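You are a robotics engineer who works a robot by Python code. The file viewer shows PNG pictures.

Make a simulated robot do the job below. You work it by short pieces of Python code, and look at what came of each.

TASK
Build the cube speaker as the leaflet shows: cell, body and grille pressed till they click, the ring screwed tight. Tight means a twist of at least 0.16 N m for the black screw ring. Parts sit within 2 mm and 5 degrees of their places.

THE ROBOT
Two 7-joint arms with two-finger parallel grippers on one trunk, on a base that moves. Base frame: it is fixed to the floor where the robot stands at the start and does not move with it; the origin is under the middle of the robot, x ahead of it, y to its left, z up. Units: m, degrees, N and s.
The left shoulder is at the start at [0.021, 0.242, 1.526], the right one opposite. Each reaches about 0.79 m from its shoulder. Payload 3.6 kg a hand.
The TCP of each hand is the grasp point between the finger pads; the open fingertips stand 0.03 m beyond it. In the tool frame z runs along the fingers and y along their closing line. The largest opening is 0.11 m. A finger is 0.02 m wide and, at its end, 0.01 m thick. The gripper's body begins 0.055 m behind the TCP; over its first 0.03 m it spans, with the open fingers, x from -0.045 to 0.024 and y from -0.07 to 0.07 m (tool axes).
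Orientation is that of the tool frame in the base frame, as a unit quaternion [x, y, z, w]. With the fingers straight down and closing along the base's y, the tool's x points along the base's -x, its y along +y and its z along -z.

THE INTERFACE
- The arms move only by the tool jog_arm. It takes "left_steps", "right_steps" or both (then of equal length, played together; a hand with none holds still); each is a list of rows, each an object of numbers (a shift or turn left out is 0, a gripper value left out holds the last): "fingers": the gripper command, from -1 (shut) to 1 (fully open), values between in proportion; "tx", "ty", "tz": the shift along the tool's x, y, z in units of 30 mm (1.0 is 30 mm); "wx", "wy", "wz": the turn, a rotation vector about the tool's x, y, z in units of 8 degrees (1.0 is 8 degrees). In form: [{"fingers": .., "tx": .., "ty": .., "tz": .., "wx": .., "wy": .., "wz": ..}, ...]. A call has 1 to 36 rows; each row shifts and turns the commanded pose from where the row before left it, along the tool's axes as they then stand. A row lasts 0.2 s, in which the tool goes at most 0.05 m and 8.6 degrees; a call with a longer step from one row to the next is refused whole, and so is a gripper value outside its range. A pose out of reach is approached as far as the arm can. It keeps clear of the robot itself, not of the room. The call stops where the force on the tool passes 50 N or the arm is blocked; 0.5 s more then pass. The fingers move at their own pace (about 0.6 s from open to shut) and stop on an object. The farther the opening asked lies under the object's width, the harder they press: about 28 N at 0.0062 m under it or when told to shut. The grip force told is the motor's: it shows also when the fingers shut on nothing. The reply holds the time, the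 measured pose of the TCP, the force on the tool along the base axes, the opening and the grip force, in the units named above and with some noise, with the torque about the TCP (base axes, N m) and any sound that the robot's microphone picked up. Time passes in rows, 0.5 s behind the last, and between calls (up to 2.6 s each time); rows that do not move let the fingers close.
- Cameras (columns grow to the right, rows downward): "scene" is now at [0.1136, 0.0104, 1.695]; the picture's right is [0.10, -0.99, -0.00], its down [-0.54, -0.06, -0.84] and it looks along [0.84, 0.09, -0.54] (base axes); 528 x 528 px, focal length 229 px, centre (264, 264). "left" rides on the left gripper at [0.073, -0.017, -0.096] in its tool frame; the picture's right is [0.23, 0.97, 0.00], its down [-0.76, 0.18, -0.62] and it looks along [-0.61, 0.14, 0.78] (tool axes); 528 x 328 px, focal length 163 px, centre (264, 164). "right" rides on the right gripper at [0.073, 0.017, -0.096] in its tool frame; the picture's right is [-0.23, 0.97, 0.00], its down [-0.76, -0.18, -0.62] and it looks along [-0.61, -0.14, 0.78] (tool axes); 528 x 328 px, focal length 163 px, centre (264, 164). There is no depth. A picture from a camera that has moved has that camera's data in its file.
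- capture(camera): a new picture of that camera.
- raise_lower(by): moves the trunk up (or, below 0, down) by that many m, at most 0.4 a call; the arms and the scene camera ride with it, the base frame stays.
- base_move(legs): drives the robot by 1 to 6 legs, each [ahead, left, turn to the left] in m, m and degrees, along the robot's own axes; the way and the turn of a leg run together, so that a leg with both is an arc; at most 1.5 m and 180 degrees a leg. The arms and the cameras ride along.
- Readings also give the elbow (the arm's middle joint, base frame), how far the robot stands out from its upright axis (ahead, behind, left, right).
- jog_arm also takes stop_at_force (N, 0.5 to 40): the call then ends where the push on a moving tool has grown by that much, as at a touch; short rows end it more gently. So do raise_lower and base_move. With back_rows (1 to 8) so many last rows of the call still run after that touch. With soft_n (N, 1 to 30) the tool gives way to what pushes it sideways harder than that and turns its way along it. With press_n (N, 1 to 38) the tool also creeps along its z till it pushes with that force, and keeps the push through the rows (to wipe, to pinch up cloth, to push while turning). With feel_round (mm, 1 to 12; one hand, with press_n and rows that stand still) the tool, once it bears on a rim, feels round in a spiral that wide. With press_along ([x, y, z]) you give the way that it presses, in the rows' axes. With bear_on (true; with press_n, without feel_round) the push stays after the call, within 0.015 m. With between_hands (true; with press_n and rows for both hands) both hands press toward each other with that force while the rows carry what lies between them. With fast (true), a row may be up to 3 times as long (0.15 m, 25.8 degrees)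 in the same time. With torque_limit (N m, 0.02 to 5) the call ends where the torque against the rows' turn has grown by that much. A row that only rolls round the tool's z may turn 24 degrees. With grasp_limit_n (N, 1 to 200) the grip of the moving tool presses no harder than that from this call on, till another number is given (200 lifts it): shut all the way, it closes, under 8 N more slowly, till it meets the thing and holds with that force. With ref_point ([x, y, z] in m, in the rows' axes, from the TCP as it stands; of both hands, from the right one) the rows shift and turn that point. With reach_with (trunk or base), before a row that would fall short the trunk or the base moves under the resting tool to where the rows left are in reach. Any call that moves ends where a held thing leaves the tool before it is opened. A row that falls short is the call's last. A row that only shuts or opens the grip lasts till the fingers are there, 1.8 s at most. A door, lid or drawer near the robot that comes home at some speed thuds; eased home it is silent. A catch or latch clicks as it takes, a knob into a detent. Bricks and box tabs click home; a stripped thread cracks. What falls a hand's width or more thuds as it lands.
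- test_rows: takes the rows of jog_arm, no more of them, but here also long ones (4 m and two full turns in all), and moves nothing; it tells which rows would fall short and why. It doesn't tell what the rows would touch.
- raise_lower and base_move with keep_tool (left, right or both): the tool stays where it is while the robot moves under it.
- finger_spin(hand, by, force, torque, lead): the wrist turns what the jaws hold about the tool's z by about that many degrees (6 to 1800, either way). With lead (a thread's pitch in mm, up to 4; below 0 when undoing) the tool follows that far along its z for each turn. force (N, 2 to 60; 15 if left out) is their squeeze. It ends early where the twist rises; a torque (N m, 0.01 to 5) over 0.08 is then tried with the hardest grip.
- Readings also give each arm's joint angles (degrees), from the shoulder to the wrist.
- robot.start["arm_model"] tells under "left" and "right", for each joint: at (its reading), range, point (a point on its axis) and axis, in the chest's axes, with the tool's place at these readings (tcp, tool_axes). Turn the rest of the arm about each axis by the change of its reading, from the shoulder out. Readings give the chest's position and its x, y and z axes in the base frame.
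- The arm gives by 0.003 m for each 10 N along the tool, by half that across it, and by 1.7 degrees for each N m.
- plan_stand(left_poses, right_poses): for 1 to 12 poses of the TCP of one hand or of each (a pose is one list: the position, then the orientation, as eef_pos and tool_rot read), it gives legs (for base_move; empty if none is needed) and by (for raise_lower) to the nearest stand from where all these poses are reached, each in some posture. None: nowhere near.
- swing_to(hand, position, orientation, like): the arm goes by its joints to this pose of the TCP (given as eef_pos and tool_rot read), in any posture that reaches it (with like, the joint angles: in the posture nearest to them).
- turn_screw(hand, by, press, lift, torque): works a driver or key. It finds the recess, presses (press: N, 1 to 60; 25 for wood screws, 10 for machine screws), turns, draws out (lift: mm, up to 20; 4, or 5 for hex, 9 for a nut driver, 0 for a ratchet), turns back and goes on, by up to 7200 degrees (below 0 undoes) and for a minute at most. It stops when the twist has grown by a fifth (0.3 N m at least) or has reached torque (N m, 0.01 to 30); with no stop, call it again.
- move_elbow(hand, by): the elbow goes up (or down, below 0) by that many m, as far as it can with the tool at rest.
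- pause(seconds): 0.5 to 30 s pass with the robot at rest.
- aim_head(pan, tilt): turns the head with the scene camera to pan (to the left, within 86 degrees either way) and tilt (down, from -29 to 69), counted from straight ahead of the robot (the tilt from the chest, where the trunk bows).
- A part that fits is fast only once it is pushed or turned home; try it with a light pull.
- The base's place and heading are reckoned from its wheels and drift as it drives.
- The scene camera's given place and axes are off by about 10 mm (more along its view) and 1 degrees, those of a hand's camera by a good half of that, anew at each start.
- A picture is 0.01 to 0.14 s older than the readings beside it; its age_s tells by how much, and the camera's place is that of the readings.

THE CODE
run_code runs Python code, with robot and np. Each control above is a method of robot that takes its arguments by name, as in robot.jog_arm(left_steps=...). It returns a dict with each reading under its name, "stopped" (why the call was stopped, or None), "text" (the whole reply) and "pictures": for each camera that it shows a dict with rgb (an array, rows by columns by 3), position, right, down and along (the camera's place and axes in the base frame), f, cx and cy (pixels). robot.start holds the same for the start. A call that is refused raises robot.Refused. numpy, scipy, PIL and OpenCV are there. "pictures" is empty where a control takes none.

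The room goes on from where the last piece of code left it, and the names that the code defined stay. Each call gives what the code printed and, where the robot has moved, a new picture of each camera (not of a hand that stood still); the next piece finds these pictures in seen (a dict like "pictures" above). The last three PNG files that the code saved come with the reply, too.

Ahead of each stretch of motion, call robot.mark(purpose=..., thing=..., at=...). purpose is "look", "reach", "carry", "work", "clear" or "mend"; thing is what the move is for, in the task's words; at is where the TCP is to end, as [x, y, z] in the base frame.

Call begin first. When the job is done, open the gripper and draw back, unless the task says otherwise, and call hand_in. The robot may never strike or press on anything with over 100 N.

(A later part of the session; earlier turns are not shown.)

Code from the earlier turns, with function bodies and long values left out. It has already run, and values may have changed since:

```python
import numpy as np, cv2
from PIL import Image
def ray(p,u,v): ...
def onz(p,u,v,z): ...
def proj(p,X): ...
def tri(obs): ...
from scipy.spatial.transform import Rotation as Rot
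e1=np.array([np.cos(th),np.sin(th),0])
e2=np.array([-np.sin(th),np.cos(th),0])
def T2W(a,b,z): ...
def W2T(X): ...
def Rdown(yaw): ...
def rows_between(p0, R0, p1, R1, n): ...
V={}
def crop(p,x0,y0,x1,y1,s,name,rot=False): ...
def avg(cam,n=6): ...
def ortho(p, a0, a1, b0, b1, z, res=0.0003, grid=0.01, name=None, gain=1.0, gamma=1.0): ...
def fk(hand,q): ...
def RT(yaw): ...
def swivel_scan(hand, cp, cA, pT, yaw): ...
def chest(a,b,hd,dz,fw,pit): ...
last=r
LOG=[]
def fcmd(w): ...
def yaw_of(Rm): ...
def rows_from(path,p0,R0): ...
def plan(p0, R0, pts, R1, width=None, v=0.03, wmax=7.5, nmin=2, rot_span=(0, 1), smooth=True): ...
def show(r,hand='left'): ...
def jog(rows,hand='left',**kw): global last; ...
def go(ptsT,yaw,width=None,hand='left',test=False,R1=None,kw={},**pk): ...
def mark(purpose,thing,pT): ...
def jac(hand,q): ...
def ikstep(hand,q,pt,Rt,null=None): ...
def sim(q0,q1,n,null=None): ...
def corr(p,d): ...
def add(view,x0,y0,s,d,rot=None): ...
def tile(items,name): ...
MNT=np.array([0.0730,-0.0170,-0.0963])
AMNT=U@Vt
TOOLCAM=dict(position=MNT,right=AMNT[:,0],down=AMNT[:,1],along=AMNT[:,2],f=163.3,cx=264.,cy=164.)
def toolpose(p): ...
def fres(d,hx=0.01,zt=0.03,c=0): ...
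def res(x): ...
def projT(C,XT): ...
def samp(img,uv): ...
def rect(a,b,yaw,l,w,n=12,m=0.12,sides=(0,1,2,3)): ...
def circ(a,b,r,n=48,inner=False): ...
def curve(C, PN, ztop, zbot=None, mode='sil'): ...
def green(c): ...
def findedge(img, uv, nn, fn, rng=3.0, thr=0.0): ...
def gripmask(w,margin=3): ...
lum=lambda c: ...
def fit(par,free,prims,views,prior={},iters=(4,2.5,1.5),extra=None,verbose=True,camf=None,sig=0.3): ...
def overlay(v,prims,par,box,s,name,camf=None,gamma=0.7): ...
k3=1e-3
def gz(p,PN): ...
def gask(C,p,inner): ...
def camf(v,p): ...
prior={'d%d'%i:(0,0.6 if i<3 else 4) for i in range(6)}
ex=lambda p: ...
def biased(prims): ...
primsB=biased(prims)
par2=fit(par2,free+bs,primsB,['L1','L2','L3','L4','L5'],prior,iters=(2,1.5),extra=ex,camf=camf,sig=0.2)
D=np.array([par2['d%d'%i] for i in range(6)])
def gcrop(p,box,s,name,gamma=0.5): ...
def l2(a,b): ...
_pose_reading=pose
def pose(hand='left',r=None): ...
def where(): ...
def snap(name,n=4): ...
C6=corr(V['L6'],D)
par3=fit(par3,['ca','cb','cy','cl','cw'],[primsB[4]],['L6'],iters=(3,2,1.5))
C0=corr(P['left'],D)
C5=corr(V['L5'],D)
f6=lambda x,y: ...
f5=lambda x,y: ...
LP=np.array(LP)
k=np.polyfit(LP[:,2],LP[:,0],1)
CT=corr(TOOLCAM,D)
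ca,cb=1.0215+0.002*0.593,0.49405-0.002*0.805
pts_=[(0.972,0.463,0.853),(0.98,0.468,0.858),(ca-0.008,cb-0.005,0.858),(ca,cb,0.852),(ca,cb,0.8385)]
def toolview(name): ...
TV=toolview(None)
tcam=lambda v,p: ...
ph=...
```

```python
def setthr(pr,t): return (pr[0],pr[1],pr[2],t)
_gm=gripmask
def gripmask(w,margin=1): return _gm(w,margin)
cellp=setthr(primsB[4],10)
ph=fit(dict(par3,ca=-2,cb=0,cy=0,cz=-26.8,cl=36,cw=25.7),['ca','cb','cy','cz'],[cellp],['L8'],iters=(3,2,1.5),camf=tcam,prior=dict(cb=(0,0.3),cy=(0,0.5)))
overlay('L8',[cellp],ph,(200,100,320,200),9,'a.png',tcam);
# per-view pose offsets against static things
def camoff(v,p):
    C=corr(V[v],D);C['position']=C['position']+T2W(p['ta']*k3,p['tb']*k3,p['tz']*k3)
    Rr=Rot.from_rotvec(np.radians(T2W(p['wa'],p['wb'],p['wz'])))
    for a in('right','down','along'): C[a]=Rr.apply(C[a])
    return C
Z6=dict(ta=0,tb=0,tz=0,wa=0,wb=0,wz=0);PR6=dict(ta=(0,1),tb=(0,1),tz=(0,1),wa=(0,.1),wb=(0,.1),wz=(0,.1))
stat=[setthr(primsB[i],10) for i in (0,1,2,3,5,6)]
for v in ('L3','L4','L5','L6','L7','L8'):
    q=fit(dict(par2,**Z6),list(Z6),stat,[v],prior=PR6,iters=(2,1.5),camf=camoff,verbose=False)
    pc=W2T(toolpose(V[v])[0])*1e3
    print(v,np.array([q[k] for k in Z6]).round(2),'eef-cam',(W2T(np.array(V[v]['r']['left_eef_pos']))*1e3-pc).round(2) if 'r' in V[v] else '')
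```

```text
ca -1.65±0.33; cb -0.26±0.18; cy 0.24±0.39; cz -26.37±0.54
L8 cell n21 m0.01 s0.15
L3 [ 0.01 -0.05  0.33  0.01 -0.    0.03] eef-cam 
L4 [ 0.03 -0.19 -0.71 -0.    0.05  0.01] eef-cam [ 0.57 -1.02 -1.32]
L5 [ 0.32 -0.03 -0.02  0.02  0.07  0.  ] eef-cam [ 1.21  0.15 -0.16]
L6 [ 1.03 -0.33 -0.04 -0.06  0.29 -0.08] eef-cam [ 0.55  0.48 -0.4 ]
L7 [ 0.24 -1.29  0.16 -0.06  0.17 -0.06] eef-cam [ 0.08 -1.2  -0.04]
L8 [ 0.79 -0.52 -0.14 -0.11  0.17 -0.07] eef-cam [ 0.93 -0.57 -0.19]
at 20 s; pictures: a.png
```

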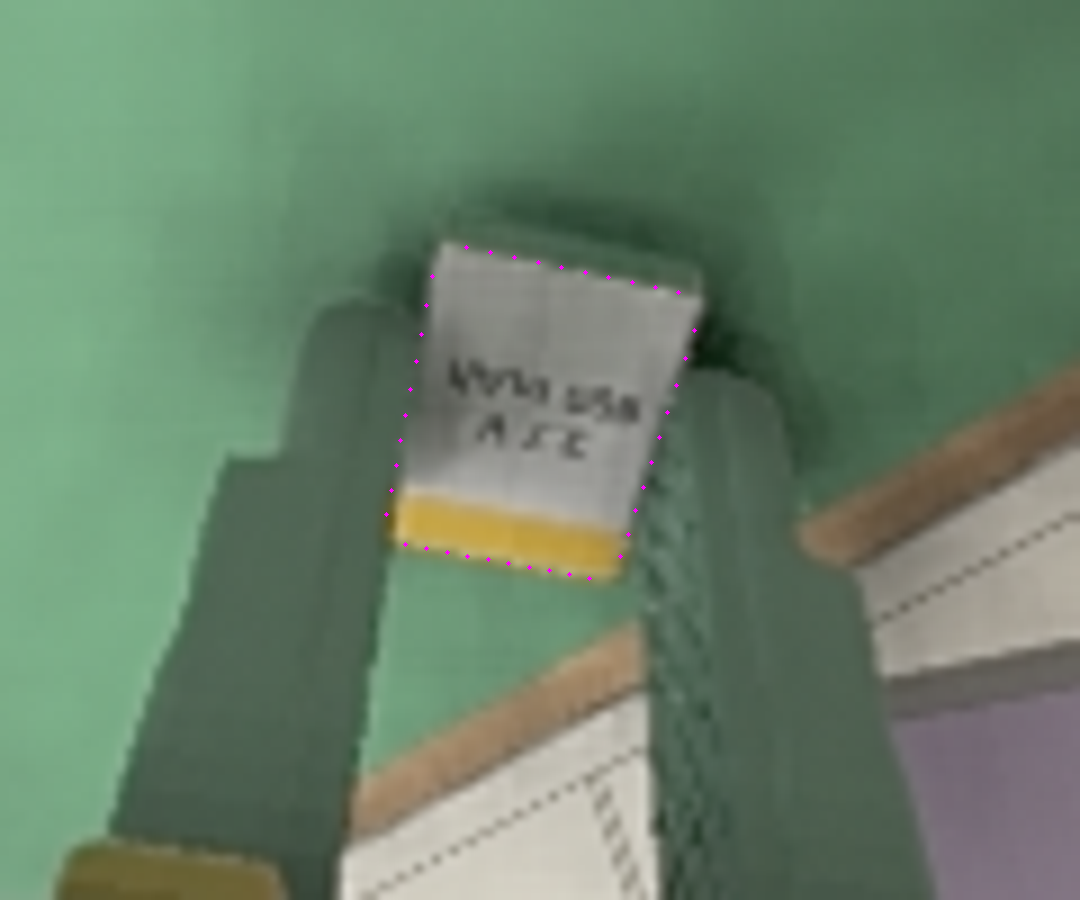

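```python
print([r['right_eef_pos'] for r in LOG])
def predict(path,hand='left'):
    cp=np.array(last['chest position']);cA=np.array(last['chest axes']).T;U,_,Vt=np.linalg.svd(cA);cA=U@Vt
    q=np.array(last[hand+'_joint angles'],float);out=[];qs=[]
    for p,Rn,f in path:
        q=ikstep(hand,q,cA.T@(p-cp),cA.T@Rn.as_matrix());out.append(W2T(cp+cA@jac(hand,q)[3][3]));qs.append(q)
    out=np.array(out);qs=np.array(qs)
    print('pred elbow max b %.3f'%out[:,1].max(),'end',out[-1],'q end',qs[-1].round(0),'qmin',qs.min(0).round(0),'qmax',qs.max(0).round(0))
    return out[:,1].max()
def pose(hand='left',r=None):
    if r is not None or hand!='left': return _pose_reading(hand,r)
    p,Rm=toolpose(robot.capture(camera='left')['pictures']['left']);p2,R2=_pose_reading(hand,last)
    return (p+p2)/2,Rot.concatenate([Rm,R2]).mean()
def go(ptsT,yaw,width=None,hand='left',test=False,R1=None,kw={},start=None,**pk):
    p0,R0=start or pose(hand)
    if np.ndim(ptsT)==1: ptsT=[ptsT]
    path=plan(p0,R0,[T2W(*p) for p in ptsT],R1 if R1 is not None else RT(yaw),width,**pk)
    rows=rows_from(path,p0,R0)
    eb=predict(path,hand);t=robot.test_rows(**{hand+'_steps':rows})['text'];print(len(rows),t)
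    if test: return
    assert eb<0.515 and 'every row' in t
    return jog(rows,hand,**kw)
mark('carry','cell',(0.7997,0.405,0.8525))
go([(1.018,0.491,0.865),(0.99,0.48,0.885),(0.83,0.416,0.885),(0.7997,0.405,0.872)],0,rot_span=(0.08,0.9))
where();snap('L9')
```

```text
[[0.7222, -0.5296, 1.0709], [0.7222, -0.5295, 1.0709], [0.7223, -0.5296, 1.0709], [0.7223, -0.5295, 1.0709], [0.7223, -0.5295, 1.0709]]
pred elbow max b 0.471 end [0.5145 0.3891 1.0146] q end [  -7.    1.    0.  115.   50. -133.   46.] qmin [  -7.    0.  -15.   49.   50. -138.  -23.] qmax [  40.   15.    2.  115.   58. -101.   46.]
12 every row is in reach
t 22.6 stopped: None | T [0.8016 0.4056 0.8724] yaw -0.00 tilt(a,b) 0.06 -0.22 | F [-0.5  0.3 -1.7] M [-0.02 -0.    0.01] | w 0.0252 g 12.8
   q [-6.7, 0.8, 0.8, 115.2, 50.5, -133.6, 45.8] elbow [0.5169 0.3845 1.0092] chest [0.5332 0.1411 1.3277]
   >> left joints allow a turn about the tool's z of: [250.0, -10.0]
   cam-T [801.39 406.03 872.37] yaw -0.05 tilt(a,b) 0.13 -0.15
at 23 s; pictures: scene, left
```

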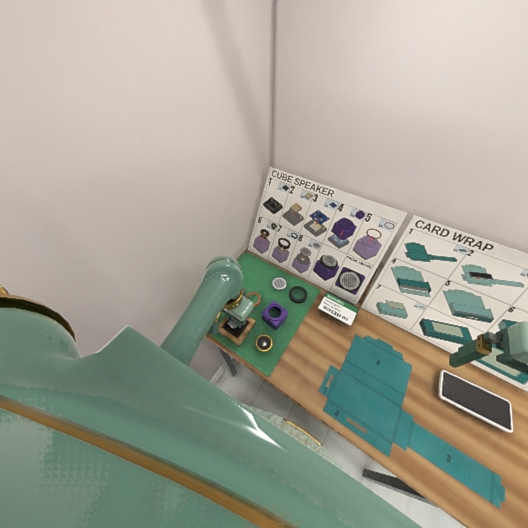

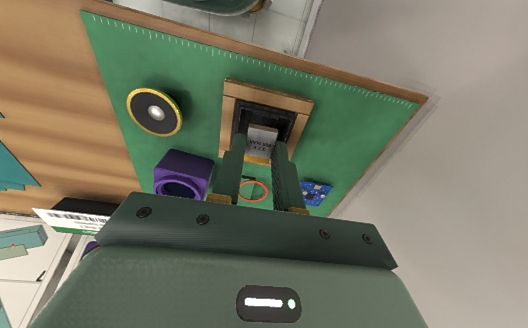

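```python
gcrop(V['L9'],(205,65,325,180),9,'a.png',0.5)
def meanview(v):
    # camera placed by the mean of the two readings
    p=V[v]
    if 'r' not in p: return p
    q=dict(p);pc,Rc=toolpose(p);pe,Re=_pose_reading('left',p['r']);Rm=Rot.concatenate([Rc,Re]).mean();pm=(pc+pe)/2
    q['position']=pm+Rm.apply(MNT);A=Rm.as_matrix()@AMNT;q['right'],q['down'],q['along']=A.T
    return q
MV={}
def camg(v,p):
    if v not in MV: MV[v]=meanview(v)
    C=corr(MV[v],[p['d%d'%i] for i in range(6)])
    if v in('L1','L2'):
        Rz=Rot.from_euler('z',p['oy'],degrees=True);c0=np.array([0.4524,-0.1125,0])
        C['position']=c0+Rz.apply(C['position']-c0)+T2W(p['oa']*k3,p['ob']*k3,0)
        for a in('right','down','along'): C[a]=Rz.apply(C[a])
    if v+'ta' in p:
        C['position']=C['position']+T2W(p[v+'ta']*k3,p[v+'tb']*k3,p[v+'tz']*k3)
        Rr=Rot.from_rotvec(np.radians(T2W(p[v+'wa'],p[v+'wb'],p[v+'wz'])))
        for a in('right','down','along'): C[a]=Rr.apply(C[a])
    return C
def only(pr,views): return (pr[0],lambda C,p,v,f=pr[1]:f(C,p,v) if v in views else None,pr[2],pr[3])
drv=('drv',lambda C,p,v:curve(C,circ(p['da']*k3,p['db']*k3,p['dr']*k3,40),p['dz']*k3,mode='far'),'nr',20)
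views=['L1','L2','L3','L4','L5','L6','L7','L9']
G=dict(par2);G.update(da=799,db=305,dr=22,dz=826,b_drv=0.3,b_g=0.3,gro=22.6,gri=19.6)
prG=dict(prior);prG['b_g']=(0.3,0.05);prG['b_drv']=(0.3,0.2)
for v in views:
    for k_,sd in zip(Z6,(0.5,0.5,0.4,0.06,0.06,0.06)): G[v+k_]=0;prG[v+k_]=(0,sd)
pg=[setthr(primsB[0],10),setthr(primsB[1],10),primsB[2],primsB[3],only(primsB[4],['L1','L2','L3','L4','L5']),setthr(primsB[5],20),primsB[6]]+biased([drv])
overlay('L9',pg,G,(60,0,440,220),3,'b.png',camg);overlay('L6',pg,G,(0,0,380,220),3,'c.png',camg);
```

```text
at 23 s; pictures: a.png, b.png, c.png
```

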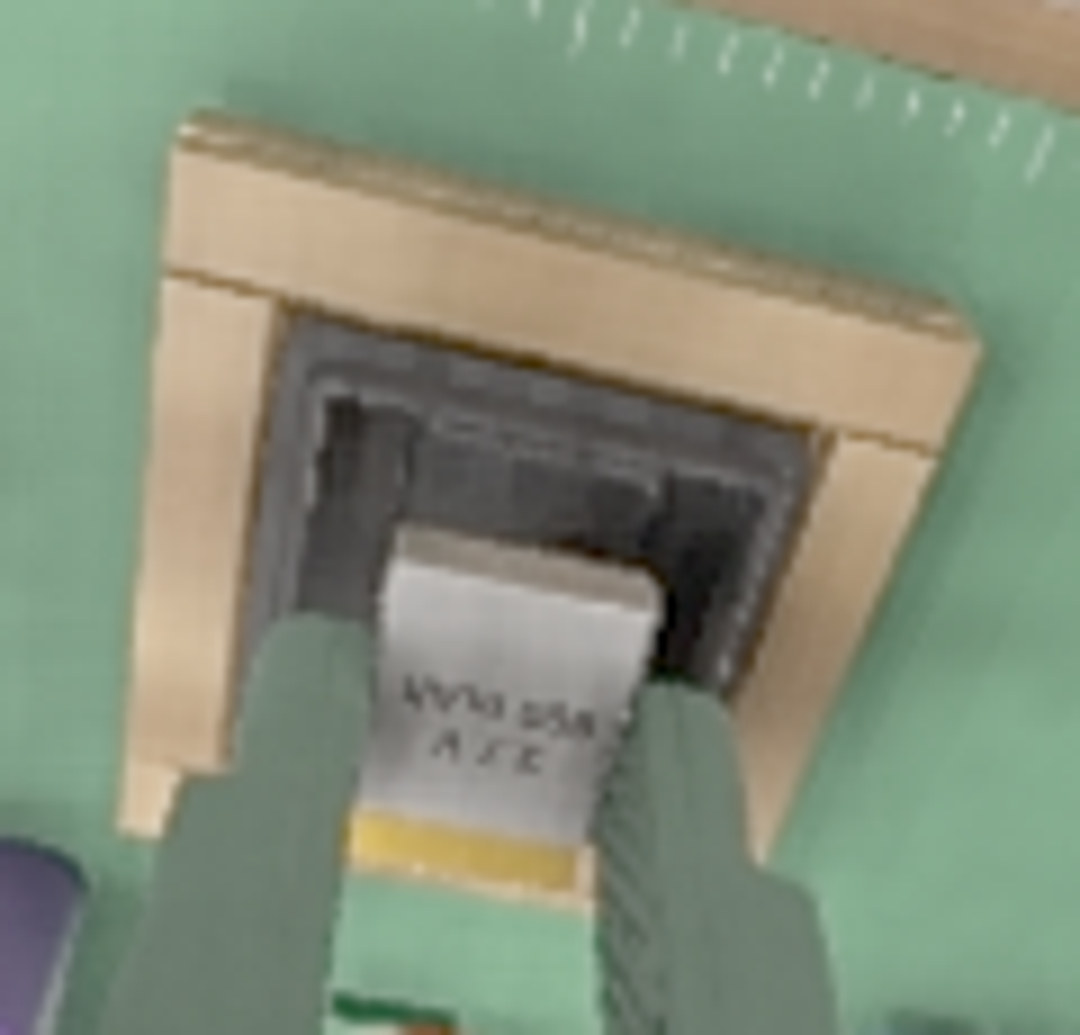

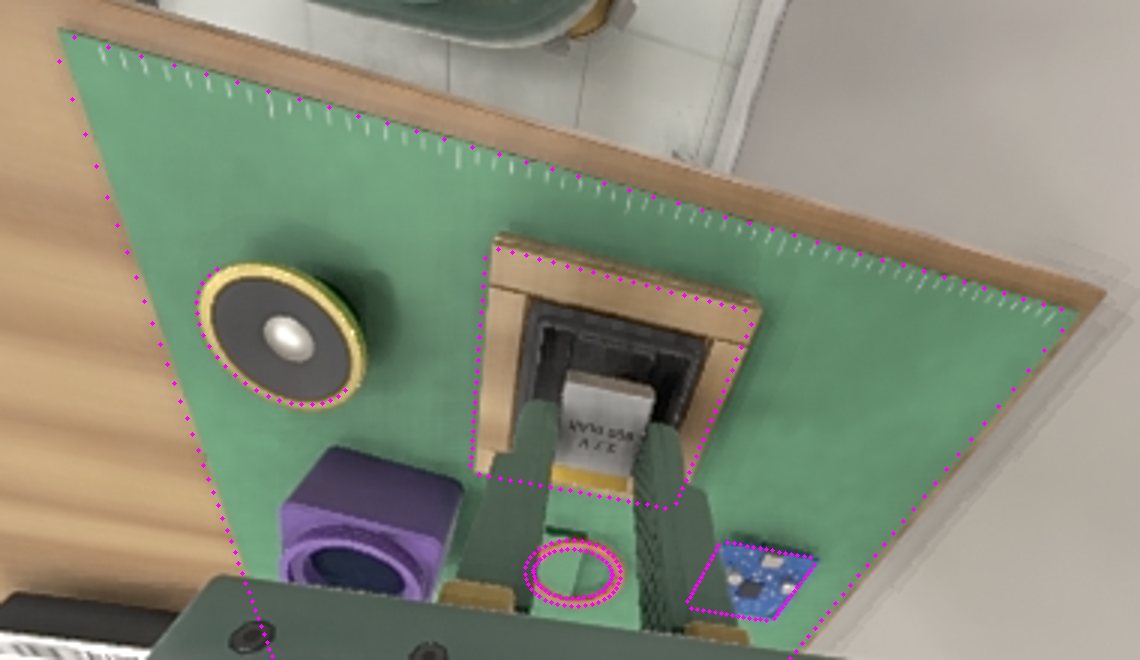

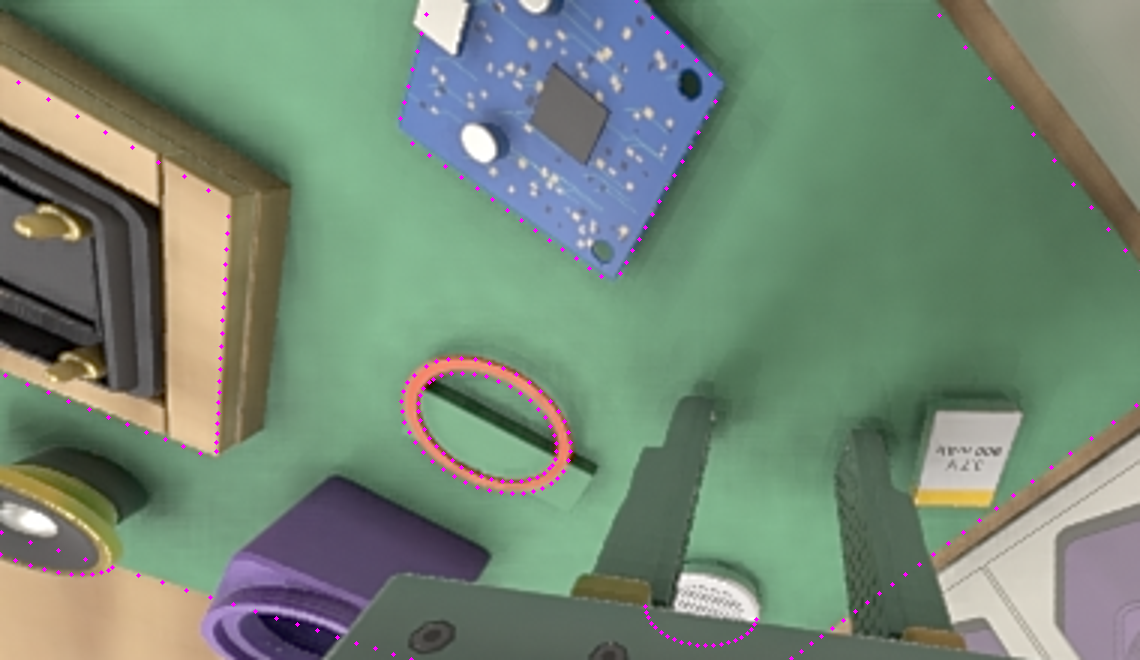

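```python
import time;t0=time.time()
pg[5]=biased([('jig',lambda C,p,v:curve(C,rect(p['ja']*k3,p['jb']*k3,p['jy'],p['jl']*k3,p['jl']*k3,20,0.04),p['jz']*k3,mode='top' if v not in('L9',) else 'far'),'nr',20)])[0]
freeG=[k for k in G if k not in('gt',)]
G=fit(G,freeG,pg,views,prG,iters=(4,2.5,1.5),extra=ex,camf=camg,sig=0.2)
print(ex(G)*0.12,time.time()-t0)
overlay('L9',pg,G,(60,0,440,220),3,'b.png',camg);overlay('L6',pg,G,(0,0,380,220),3,'c.png',camg);
```

```text
ma 895.92±0.29; mb 405.93±0.25; my -0.15±0.06; ml 317.49±0.45; mw 310.15±0.45; mz 802.99±0.44; pa 887.01±0.29; pb 501.89±0.25; py -1.27±0.08; pl 47.87±0.10; pz 812.00±0.43; ga 899.63±0.28; gb 415.23±0.24; gz 812.45±0.43; gta 0.02±0.04; gtb -0.03±0.04; gro 22.14±0.04; gri 20.22±0.04; ca 970.41±0.29; cb 462.83±0.24; cy -65.96±0.19; cl 35.96±0.17; cw 25.67±0.17; cz 811.55±0.46; ja 799.54±0.31; jb 406.23±0.29; jy -0.17±0.07; jl 82.97±0.16; jz 819.32±0.43; ra 995.95±0.31; rb 376.95±0.27; rr 22.79±0.19; rz 811.15±0.48; d0 -0.50±0.03; d1 0.25±0.05; d2 0.14±0.04; d3 3.73±0.14; d4 -5.05±0.11; d5 -8.81±0.41; oa 0.73±0.53; ob -1.90±0.60; oy 0.11±0.05; hx 9.45±0.06; fc 1.08±0.12; b_mat -0.35±0.05; b_pcb 0.28±0.03; b_g 0.78±0.02; b_cell 0.09±0.05; b_jig 0.01±0.05; b_grille 0.23±0.10; da 798.31±0.34; db 306.57±0.34; dr 22.47±0.11; dz 827.70±0.44; b_drv 0.24±0.11; L1ta 0.18±0.40; L1tb -0.07±0.40; L1tz -0.39±0.33; L1wa -0.00±0.04; L1wb -0.03±0.04; L1wz 0.02±0.04; L2ta -0.16±0.40; L2tb 0.02±0.40; L2tz 0.99±0.17; L2wa 0.01±0.04; L2wb -0.06±0.03; L2wz -0.01±0.04; L3ta -0.03±0.27; L3tb 0.18±0.29; L3tz 0.40±0.17; L3wa 0.04±0.04; L3wb 0.01±0.04; L3wz 0.04±0.03; L4ta -0.21±0.23; L4tb 0.63±0.23; L4tz -0.33±0.16; L4wa 0.05±0.03; L4wb 0.01±0.04; L4wz -0.01±0.03; L5ta -0.29±0.23; L5tb 0.45±0.24; L5tz -0.34±0.17; L5wa 0.04±0.03; L5wb -0.02±0.04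; L5wz -0.01±0.03; L6ta 0.44±0.23; L6tb -0.06±0.24; L6tz -0.45±0.19; L6wa -0.05±0.04; L6wb 0.06±0.04; L6wz 0.01±0.03; L7ta 0.21±0.26; L7tb -0.61±0.25; L7tz 0.06±0.20; L7wa 0.03±0.04; L7wb 0.02±0.04; L7wz -0.05±0.03; L9ta -0.14±0.30; L9tb -0.55±0.30; L9tz 0.06±0.18; L9wa 0.01±0.03; L9wb 0.01±0.04; L9wz 0.01±0.03
L1 mat n128 m-0.01 s0.05 | L1 pcb n54 m-0.02 s0.06 | L1 g1 n40 m0.18 s0.05 | L1 g2 n40 m0.28 s0.02 | L1 cell n40 m-0.01 s0.10 | L1 jig n74 m0.00 s0.09 | L1 grille n21 m0.00 s0.07 | L1 drv n14 m-0.01 s0.06 | L2 mat n95 m-0.01 s0.04 | L2 pcb n53 m-0.00 s0.07 | L2 g1 n40 m0.09 s0.06 | L2 g2 n40 m0.11 s0.05 | L2 cell n40 m0.02 s0.12 | L2 jig n56 m0.01 s0.09 | L2 grille n21 m0.00 s0.13 | L2 drv n8 m0.01 s0.03 | L3 mat n81 m-0.00 s0.05 | L3 pcb n53 m0.02 s0.06 | L3 g1 n40 m0.09 s0.05 | L3 g2 n40 m0.06 s0.03 | L3 cell n40 m-0.04 s0.12 | L3 jig n17 m0.00 s0.08 | L3 grille n22 m0.02 s0.15 | L4 mat n75 m0.01 s0.03 | L4 pcb n31 m0.02 s0.03 | L4 g1 n40 m0.03 s0.07 | L4 g2 n40 m-0.03 s0.08 | L4 cell n40 m0.05 s0.12 | L4 jig n5 m-0.01 s0.02 | L4 grille n11 m0.00 s0.16 | L4 drv n5 m-0.01 s0.08 | L5 mat n52 m0.00 s0.05 | L5 pcb n30 m0.01 s0.04 | L5 g1 n40 m-0.06 s0.06 | L5 g2 n40 m-0.07 s0.08 | L5 cell n40 m-0.06 s0.09 | L5 jig n37 m0.01 s0.06 | L5 grille n10 m0.02 s0.06 | L5 drv n3 m-0.10 s0.16 | L6 mat n31 m0.00 s0.06 | L6 pcb n38 m0.01 s0.06 | L6 g1 n40 m-0.16 s0.06 | L6 g2 n40 m-0.16 s0.11 | L6 jig n38 m0.01 s0.05 | L7 mat n33 m-0.00 s0.04 | L7 pcb n16 m-0.08 s0.02 | L7 g1 n40 m-0.16 s0.14 | L7 g2 n40 m-0.20 s0.18 | L7 grille n4 m-0.07 s0.04 | L9 mat n89 m-0.01 s0.06 | L9 pcb n25 m-0.04 s0.07 | L9 g1 n21 m-0.05 s0.06 | L9 g2 n31 m0.02 s0.10 | L9 jig n36 m0.01 s0.10 | L9 drv n23 m0.02 s0.04
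[-0.0405  0.0581 -0.0129  0.0289  0.1241  0.1044 -0.2223 -0.0232  0.0018
  0.1572  0.3822 -0.1209 -0.2783 -0.2214] 126.72346377372742
at 23 s; pictures: b.png, c.png
```

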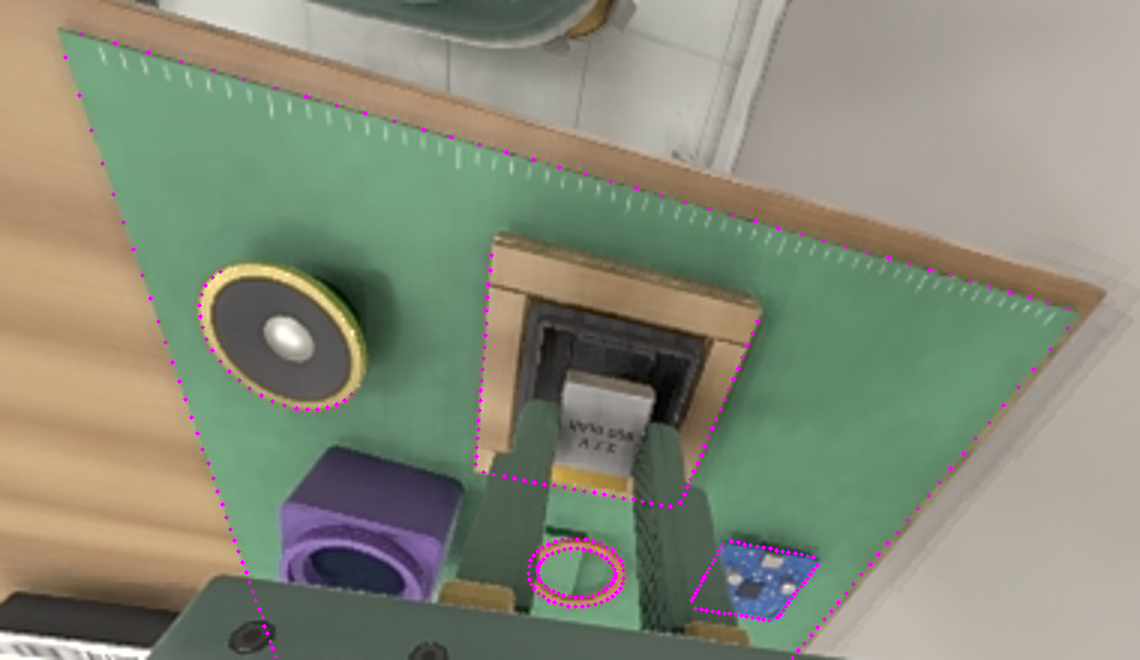

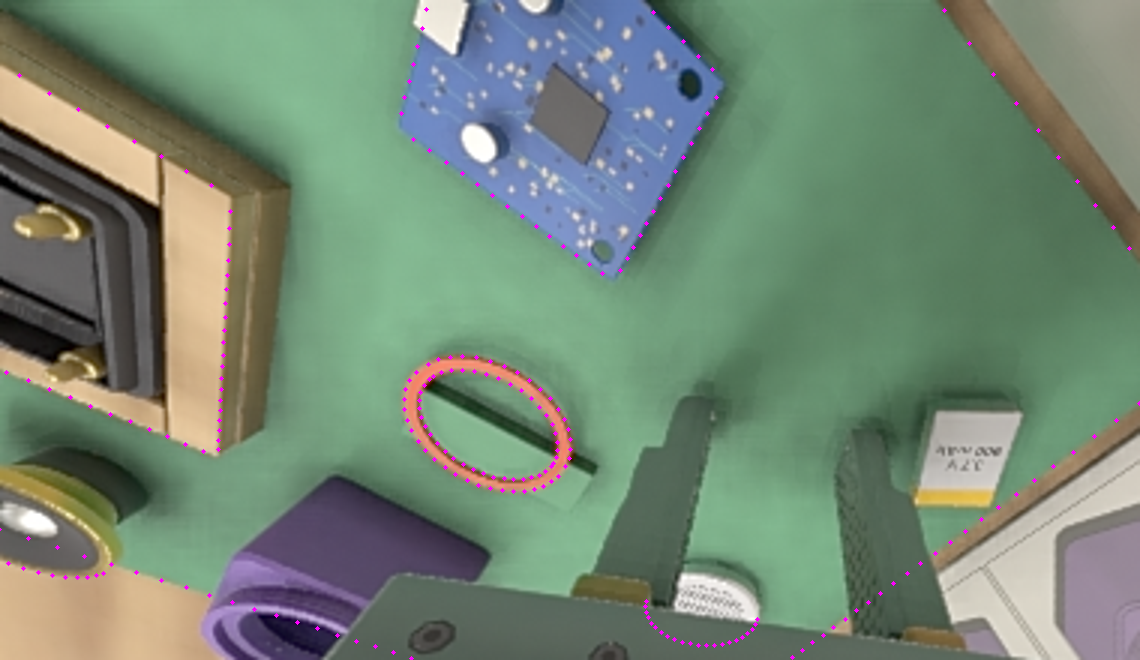

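```python
D=np.array([G['d%d'%i] for i in range(6)]);TV=toolview(None)
for k_ in ('b_cell',): ph[k_]=G[k_]
ph=fit(dict(ph,cl=36,cw=25.7,cz=-26.8),['ca','cb','cy','cz'],[cellp],['L8'],iters=(2,1.5),camf=tcam,prior=dict(cb=(0,0.3),cy=(0,0.5),cz=(-27.2,0.5)))
ph9=fit(dict(ph),['ca','cb','cy','cz'],[cellp],['L9'],iters=(2,1.5),camf=tcam,prior=dict(cb=(0,0.3),cy=(0,0.5),cz=(-27.2,0.5)))
def multi(vs,z,name,box=(0.765,0.835,0.371,0.441),res=0.000125,G_=None,**k):
    ims=[ortho(camg(v,G_ or G),*box,z,res,0.005,None,**k) for v in vs]
    if len(ims)==4: im=np.concatenate([np.concatenate(ims[:2],1),np.concatenate(ims[2:],1)],0)
    else: im=np.concatenate(ims,1)
    Image.fromarray(im).save(name)
multi(['L2','L9','L5','L6'],0.819,'a.png',gain=1.3,gamma=0.55)
multi(['L2','L9','L5','L6'],0.8235,'b.png',gain=1.3,gamma=0.55)
```

```text
ca -1.34±0.23; cb -0.19±0.18; cy 0.13±0.39; cz -26.91±0.37
L8 cell n21 m0.07 s0.16
ca -1.34±0.25; cb -0.26±0.19; cy 0.11±0.41; cz -26.23±0.42
L9 cell n21 m0.25 s0.26
at 23 s; pictures: a.png, b.png
```

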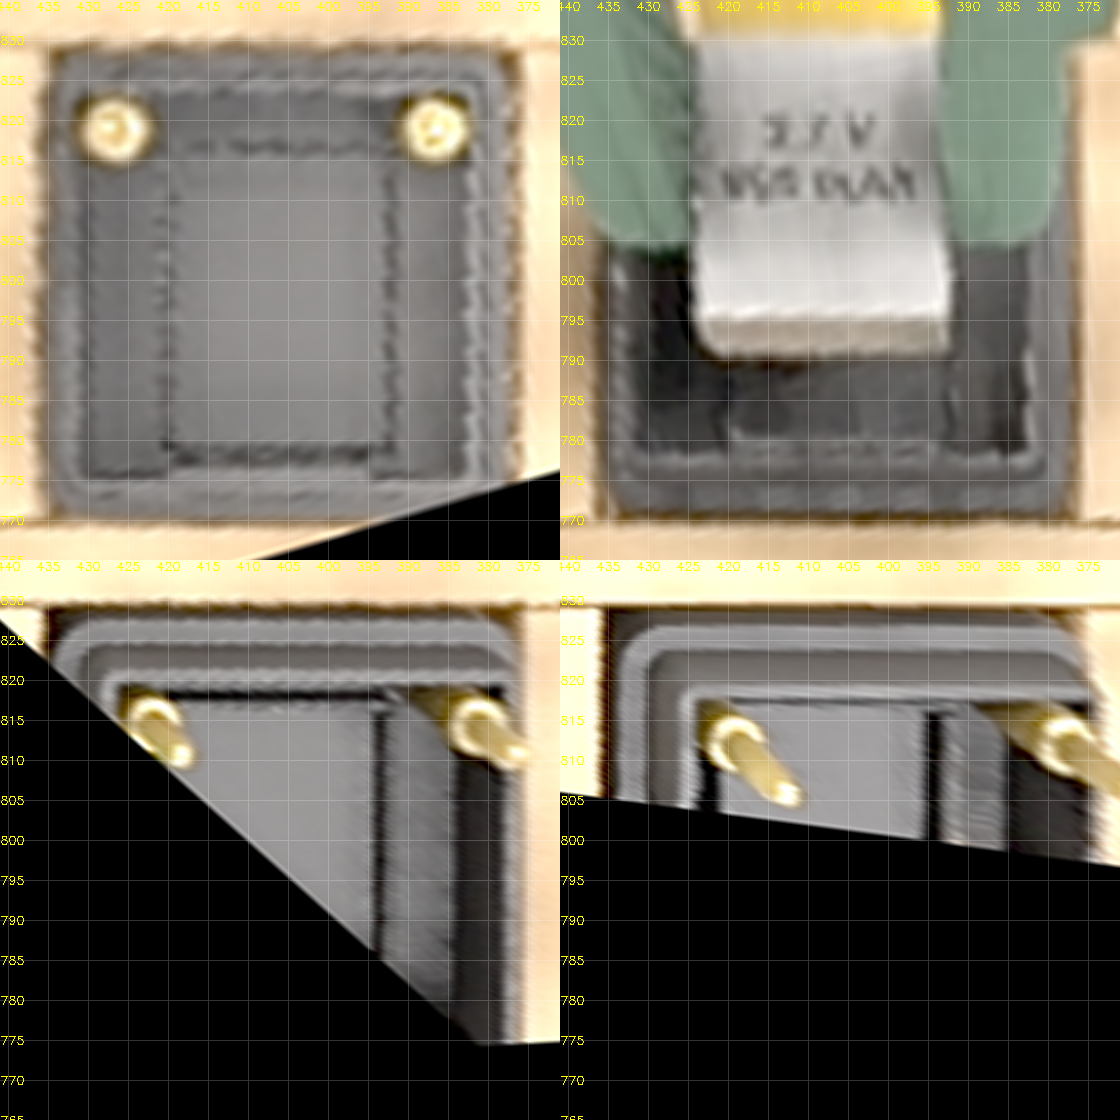

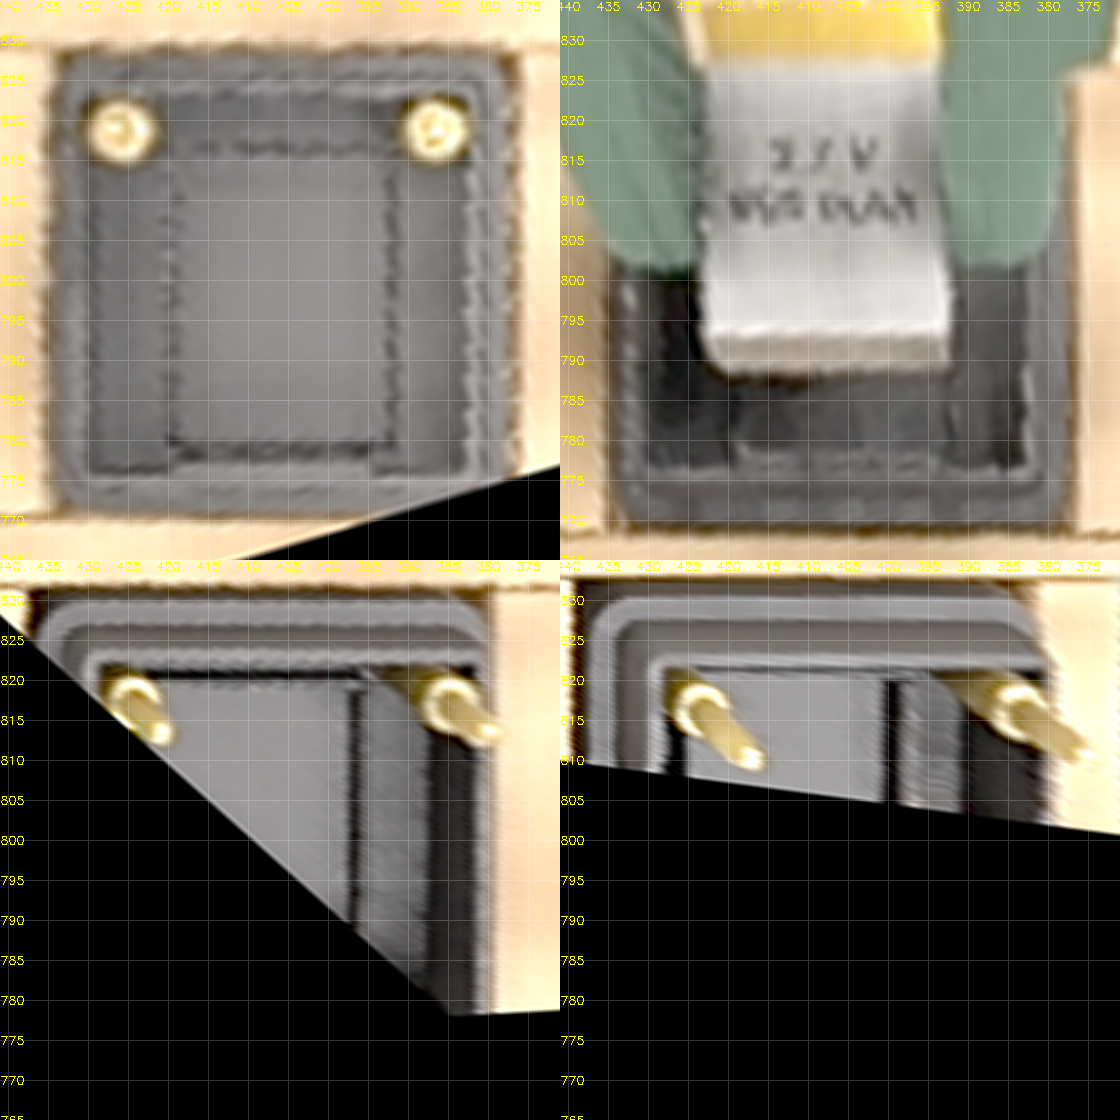

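```python
def truetool(C):
    CT=corr(TOOLCAM,D);A=np.array([C['right'],C['down'],C['along']]).T;At=np.array([CT['right'],CT['down'],CT['along']]).T
    Rt=A@At.T;return C['position']-Rt@CT['position'],Rot.from_matrix(Rt)
jigfar=biased([('jig',lambda C,p,v:curve(C,rect(p['ja']*k3,p['jb']*k3,p['jy'],p['jl']*k3,p['jl']*k3,30,0.03),p['jz']*k3,mode='far'),'nr',20)])[0]
STAT=dict(mat=pg[0],pcb=pg[1],jig=jigfar,grille=pg[6],drv=pg[7])
def locate(v,keys=None,verbose=True):
    global G
    q=dict(G);pr={}
    for k_,sd in zip(Z6,(0.6,0.6,0.5,0.07,0.07,0.07)): q[v+k_]=0;pr[v+k_]=(0,sd)
    MV.pop(v,None)
    q=fit(q,list(pr),[STAT[k_] for k_ in (keys or STAT)],[v],pr,iters=(2.5,1.5),camf=camg,sig=0.2,verbose=verbose)
    G.update({k_:q[k_] for k_ in pr})
    p,Rm=truetool(camg(v,G));z=Rm.apply([0,0,1])
    print('   TRUE',(W2T(p)*1000).round(2),'yaw %.2f tilt(a,b) %.2f %.2f'%(yaw_of(Rm),np.degrees(z@e1),np.degrees(z@e2)))
    return p,Rm
cur=locate('L9')
go((0.79895,0.4064,0.8635),-0.3,start=cur,v=0.006,nmin=3)
snap('L10');cur=locate('L10')
```

```text
L9ta -0.13±0.10; L9tb -0.63±0.08; L9tz 0.05±0.07; L9wa 0.03±0.02; L9wb 0.00±0.03; L9wz 0.00±0.01
L9 mat n89 m-0.01 s0.06 | L9 pcb n25 m-0.06 s0.06 | L9 jig n55 m-0.03 s0.11 | L9 drv n23 m0.02 s0.05
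   TRUE [801.26 405.45 872.42] yaw -0.05 tilt(a,b) 0.13 -0.12
pred elbow max b 0.394 end [0.5123 0.3944 1.0149] q end [  -7.    2.   -0.  114.   49. -130.   45.] qmin [  -7.    1.   -0.  114.   49. -132.   45.] qmax [  -7.    2.    0.  114.   50. -130.   45.]
3 every row is in reach
t 23.6 stopped: None | T [0.7974 0.4057 0.8625] yaw -0.11 tilt(a,b) -0.05 -0.25 | F [-0.5 -0.2  0.2] M [ 0.01 -0.01 -0.02] | w 0.0252 g 11.9
   q [-7.5, 2.1, 0.0, 114.0, 49.4, -130.2, 44.7] elbow [0.5108 0.3946 1.0146] chest [0.5334 0.1412 1.3277]
   >> left joints allow a turn about the tool's z of: [250.0, -20.0]
L10ta 0.63±0.09; L10tb 0.34±0.07; L10tz -0.11±0.07; L10wa 0.06±0.02; L10wb -0.05±0.04; L10wz 0.00±0.01
L10 mat n85 m-0.01 s0.06 | L10 pcb n20 m-0.09 s0.06 | L10 jig n47 m-0.00 s0.09 | L10 drv n23 m0.04 s0.08
   TRUE [798.1  406.29 862.85] yaw -0.09 tilt(a,b) 0.03 -0.16
at 24 s; pictures: scene, left
```

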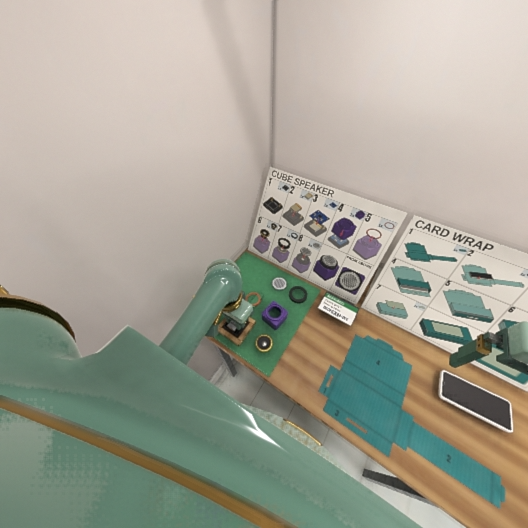

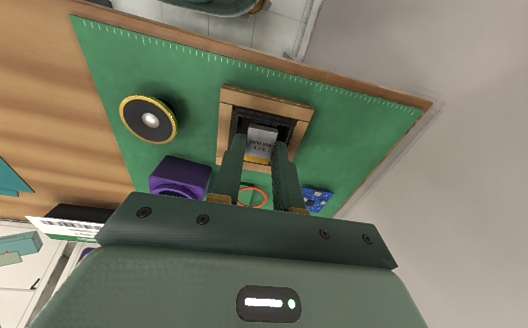

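```python
def rel(steps,hand='left',R0=None,**kw):
    # steps: list of (da,db,dz in mm[,dyaw,width]) in the table frame
    R0=R0 or pose(hand)[1];rows=[]
    for s_ in steps:
        d=R0.inv().apply(T2W(*(np.array(s_[:3])*k3)))/0.03;row=dict(tx=float(d[0]),ty=float(d[1]),tz=float(d[2]))
        if len(s_)>3 and s_[3]:
            Rn=Rot.from_euler('z',s_[3],degrees=True)*R0;w=np.degrees((R0.inv()*Rn).as_rotvec())/8;row.update(wx=float(w[0]),wy=float(w[1]),wz=float(w[2]));R0=Rn
        if len(s_)>4 and s_[4] is not None: row['fingers']=fcmd(s_[4])
        rows.append(row)
    return jog(rows,hand,**kw)
mark('carry','cell',(0.79895,0.4064,0.852))
rel([(0.95,0.1,-1.2,-0.15)]+[(0,0,-1.5)]*4+[(0,0,-1.0)]*6,stop_at_force=4)
snap('L11');cur=locate('L11')
ph11=fit(dict(ph),['ca','cb','cy','cz'],[cellp],['L11'],iters=(2,1.5),camf=tcam,prior=dict(cb=(0,0.3),cy=(0,0.5),cz=(-27,1)))
gcrop(V['L11'],(205,85,325,190),9,'a.png',0.5)
```

```text
t 26.3 stopped: stopped in row 11 (left hand): the force on the tool changed by as much as was asked; the commanded pose now lies on the row's line, as far along as the tool got | T [0.7996 0.4066 0.8507] yaw -0.11 tilt(a,b) -0.05 -0.25 | F [-0.1  0.2  2. ] M [-0.05  0.04 -0.02] | w 0.0252 g 11.8
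   q [-7.5, 3.1, -0.9, 111.9, 48.0, -126.6, 43.6] elbow [0.51   0.3961 1.0117] chest [0.5332 0.1411 1.3277]
   >> left joints allow a turn about the tool's z of: [250.0, -20.0]
   >> heard: snap
   >> stopped in row 11 (left hand): the force on the tool changed by as much as was asked; the commanded pose now lies on the row's line, as far along as the tool got
L11ta -0.29±0.09; L11tb -0.41±0.07; L11tz 0.71±0.07; L11wa 0.06±0.02; L11wb 0.01±0.03; L11wz -0.01±0.01
L11 mat n82 m-0.02 s0.05 | L11 pcb n17 m-0.09 s0.06 | L11 jig n44 m0.01 s0.10 | L11 drv n23 m0.05 s0.09
   TRUE [799.1  406.02 852.05] yaw -0.09 tilt(a,b) 0.02 -0.16
ca -1.15±0.29; cb -0.21±0.18; cy 0.12±0.39; cz -26.61±0.47
L11 cell n21 m-0.00 s0.12
at 26 s; pictures: scene, left, a.png
```

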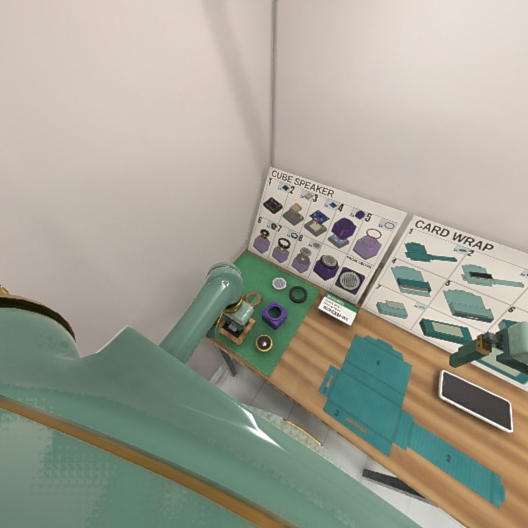

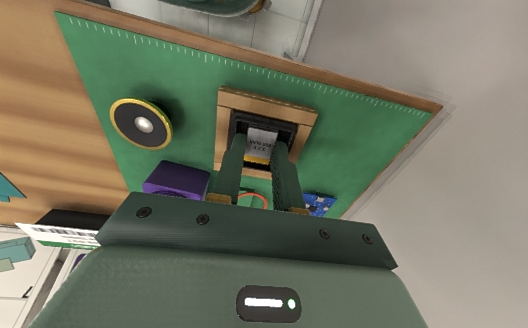

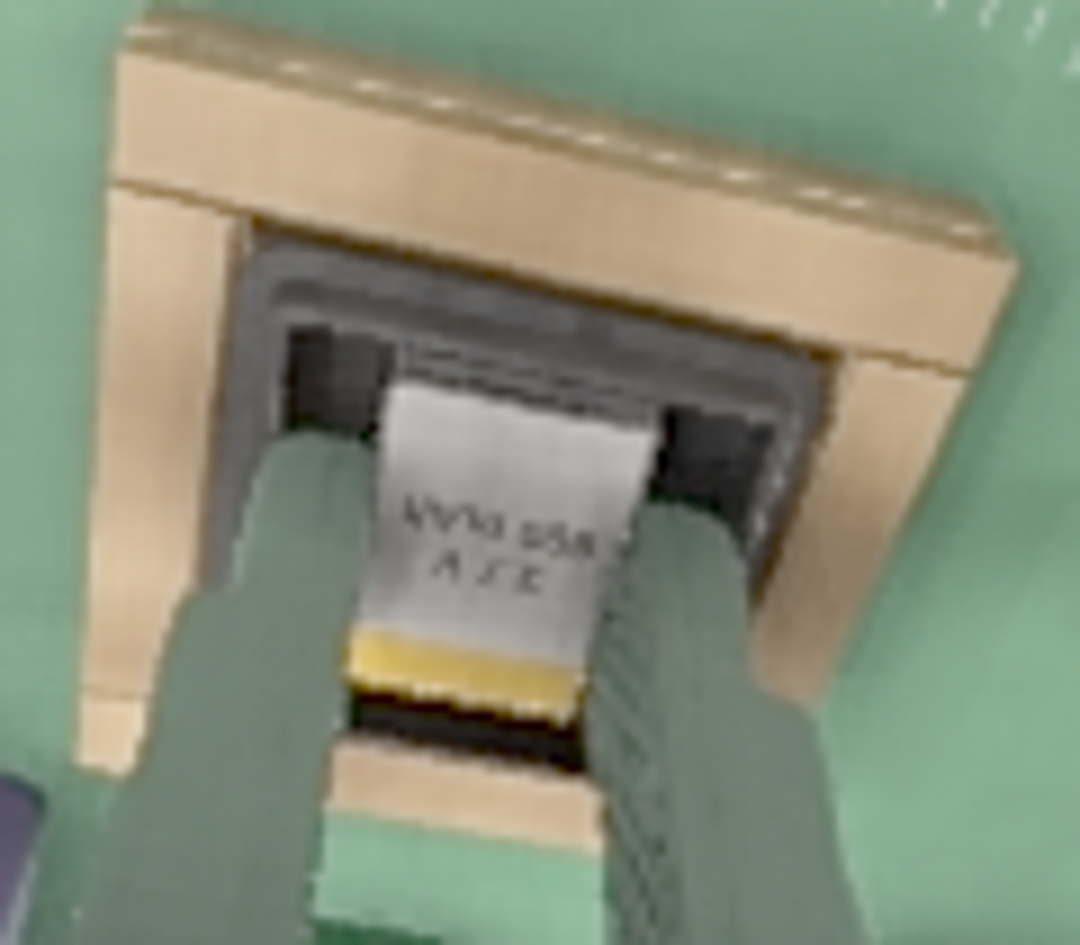

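```python
mark('work','cell',(0.7991,0.406,0.852))
jog([{}]*4,press_n=10)
snap('L12');cur=locate('L12')
rel([(0,0,0.7)]*5,stop_at_force=12)
snap('L13');cur=locate('L13')
a=np.concatenate([V[k]['rgb'][85:190,205:325] for k in('L12','L13')],1)
Image.fromarray((255*(a/255)**0.5).astype(np.uint8)).resize((1200,525),Image.BICUBIC).save('a.png')
```

```text
t 27.3 stopped: None | T [0.7997 0.4065 0.8506] yaw -0.11 tilt(a,b) -0.22 -0.06 | F [-3.5  2.5 10.1] M [0.04 0.15 0.  ] | w 0.0252 g 12.1
   q [-7.4, 3.1, -1.0, 111.7, 47.8, -126.6, 43.6] elbow [0.5141 0.398  1.0158] chest [0.5329 0.1419 1.3269]
   >> left joints allow a turn about the tool's z of: [250.0, -20.0]
L12ta 0.25±0.09; L12tb -0.27±0.07; L12tz 0.94±0.07; L12wa 0.04±0.02; L12wb -0.08±0.03; L12wz 0.04±0.01
L12 mat n82 m-0.02 s0.05 | L12 pcb n17 m-0.09 s0.08 | L12 jig n44 m0.01 s0.10 | L12 drv n23 m0.05 s0.09
   TRUE [799.12 405.92 851.98] yaw -0.07 tilt(a,b) -0.05 -0.00
t 28.6 stopped: None | T [0.7996 0.4064 0.8506] yaw -0.11 tilt(a,b) -0.11 -0.03 | F [-0.8  2.7  2.3] M [0.03 0.01 0.  ] | w 0.0252 g 12.5
   q [-7.5, 3.0, -1.0, 111.9, 47.7, -126.7, 43.7] elbow [0.5096 0.3976 1.016 ] chest [0.5342 0.1421 1.3267]
   >> left joints allow a turn about the tool's z of: [250.0, -20.0]
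L13ta 0.29±0.09; L13tb -0.27±0.07; L13tz 0.99±0.07; L13wa 0.03±0.02; L13wb -0.06±0.03; L13wz 0.05±0.01
L13 mat n82 m-0.02 s0.05 | L13 pcb n17 m-0.10 s0.08 | L13 jig n44 m0.01 s0.11 | L13 drv n23 m0.06 s0.11
   TRUE [799.09 405.9  852.01] yaw -0.06 tilt(a,b) -0.01 0.02
at 29 s; pictures: scene, a.png
```

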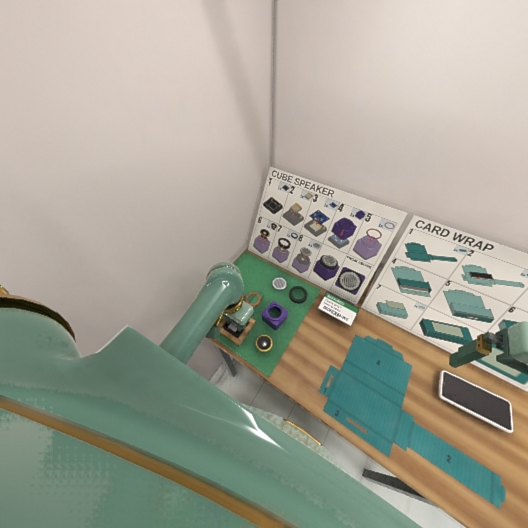

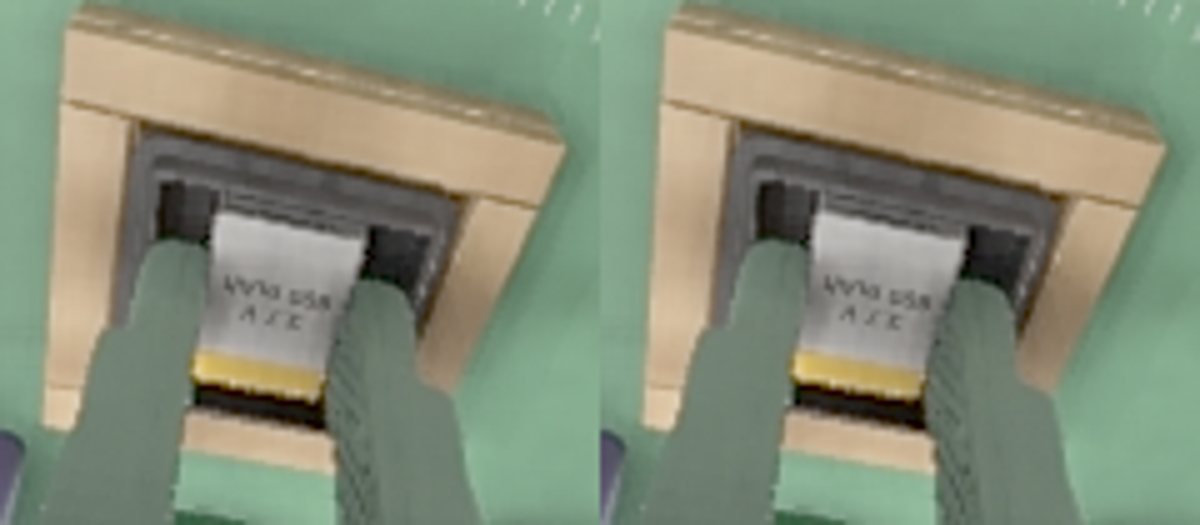

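```python
rel([(0,-0.2,0.7)]*3+[(0,0,0)]*2,stop_at_force=5)
snap('L14');cur=locate('L14')
a=np.concatenate([V[k]['rgb'][85:190,205:325] for k in('L13','L14')],1)
Image.fromarray((255*(a/255)**0.5).astype(np.uint8)).resize((1200,525),Image.BICUBIC).save('a.png')
```

```text
t 29.7 stopped: None | T [0.7991 0.4053 0.8529] yaw -0.11 tilt(a,b) -0.14 0.08 | F [ 0.6  2.6 -1. ] M [0.13 0.01 0.01] | w 0.0252 g 11.7
   q [-7.6, 2.9, -1.0, 112.2, 47.6, -126.9, 43.8] elbow [0.5096 0.3976 1.016 ] chest [0.5341 0.1421 1.3268]
   >> left joints allow a turn about the tool's z of: [250.0, -20.0]
L14ta 0.22±0.09; L14tb 0.44±0.07; L14tz -0.02±0.07; L14wa 0.06±0.02; L14wb -0.07±0.04; L14wz -0.02±0.01
L14 mat n82 m-0.02 s0.07 | L14 pcb n17 m-0.11 s0.05 | L14 jig n44 m0.02 s0.09 | L14 drv n23 m0.07 s0.07
   TRUE [798.99 405.84 853.05] yaw -0.05 tilt(a,b) -0.00 0.12
at 30 s; pictures: scene, a.png
```

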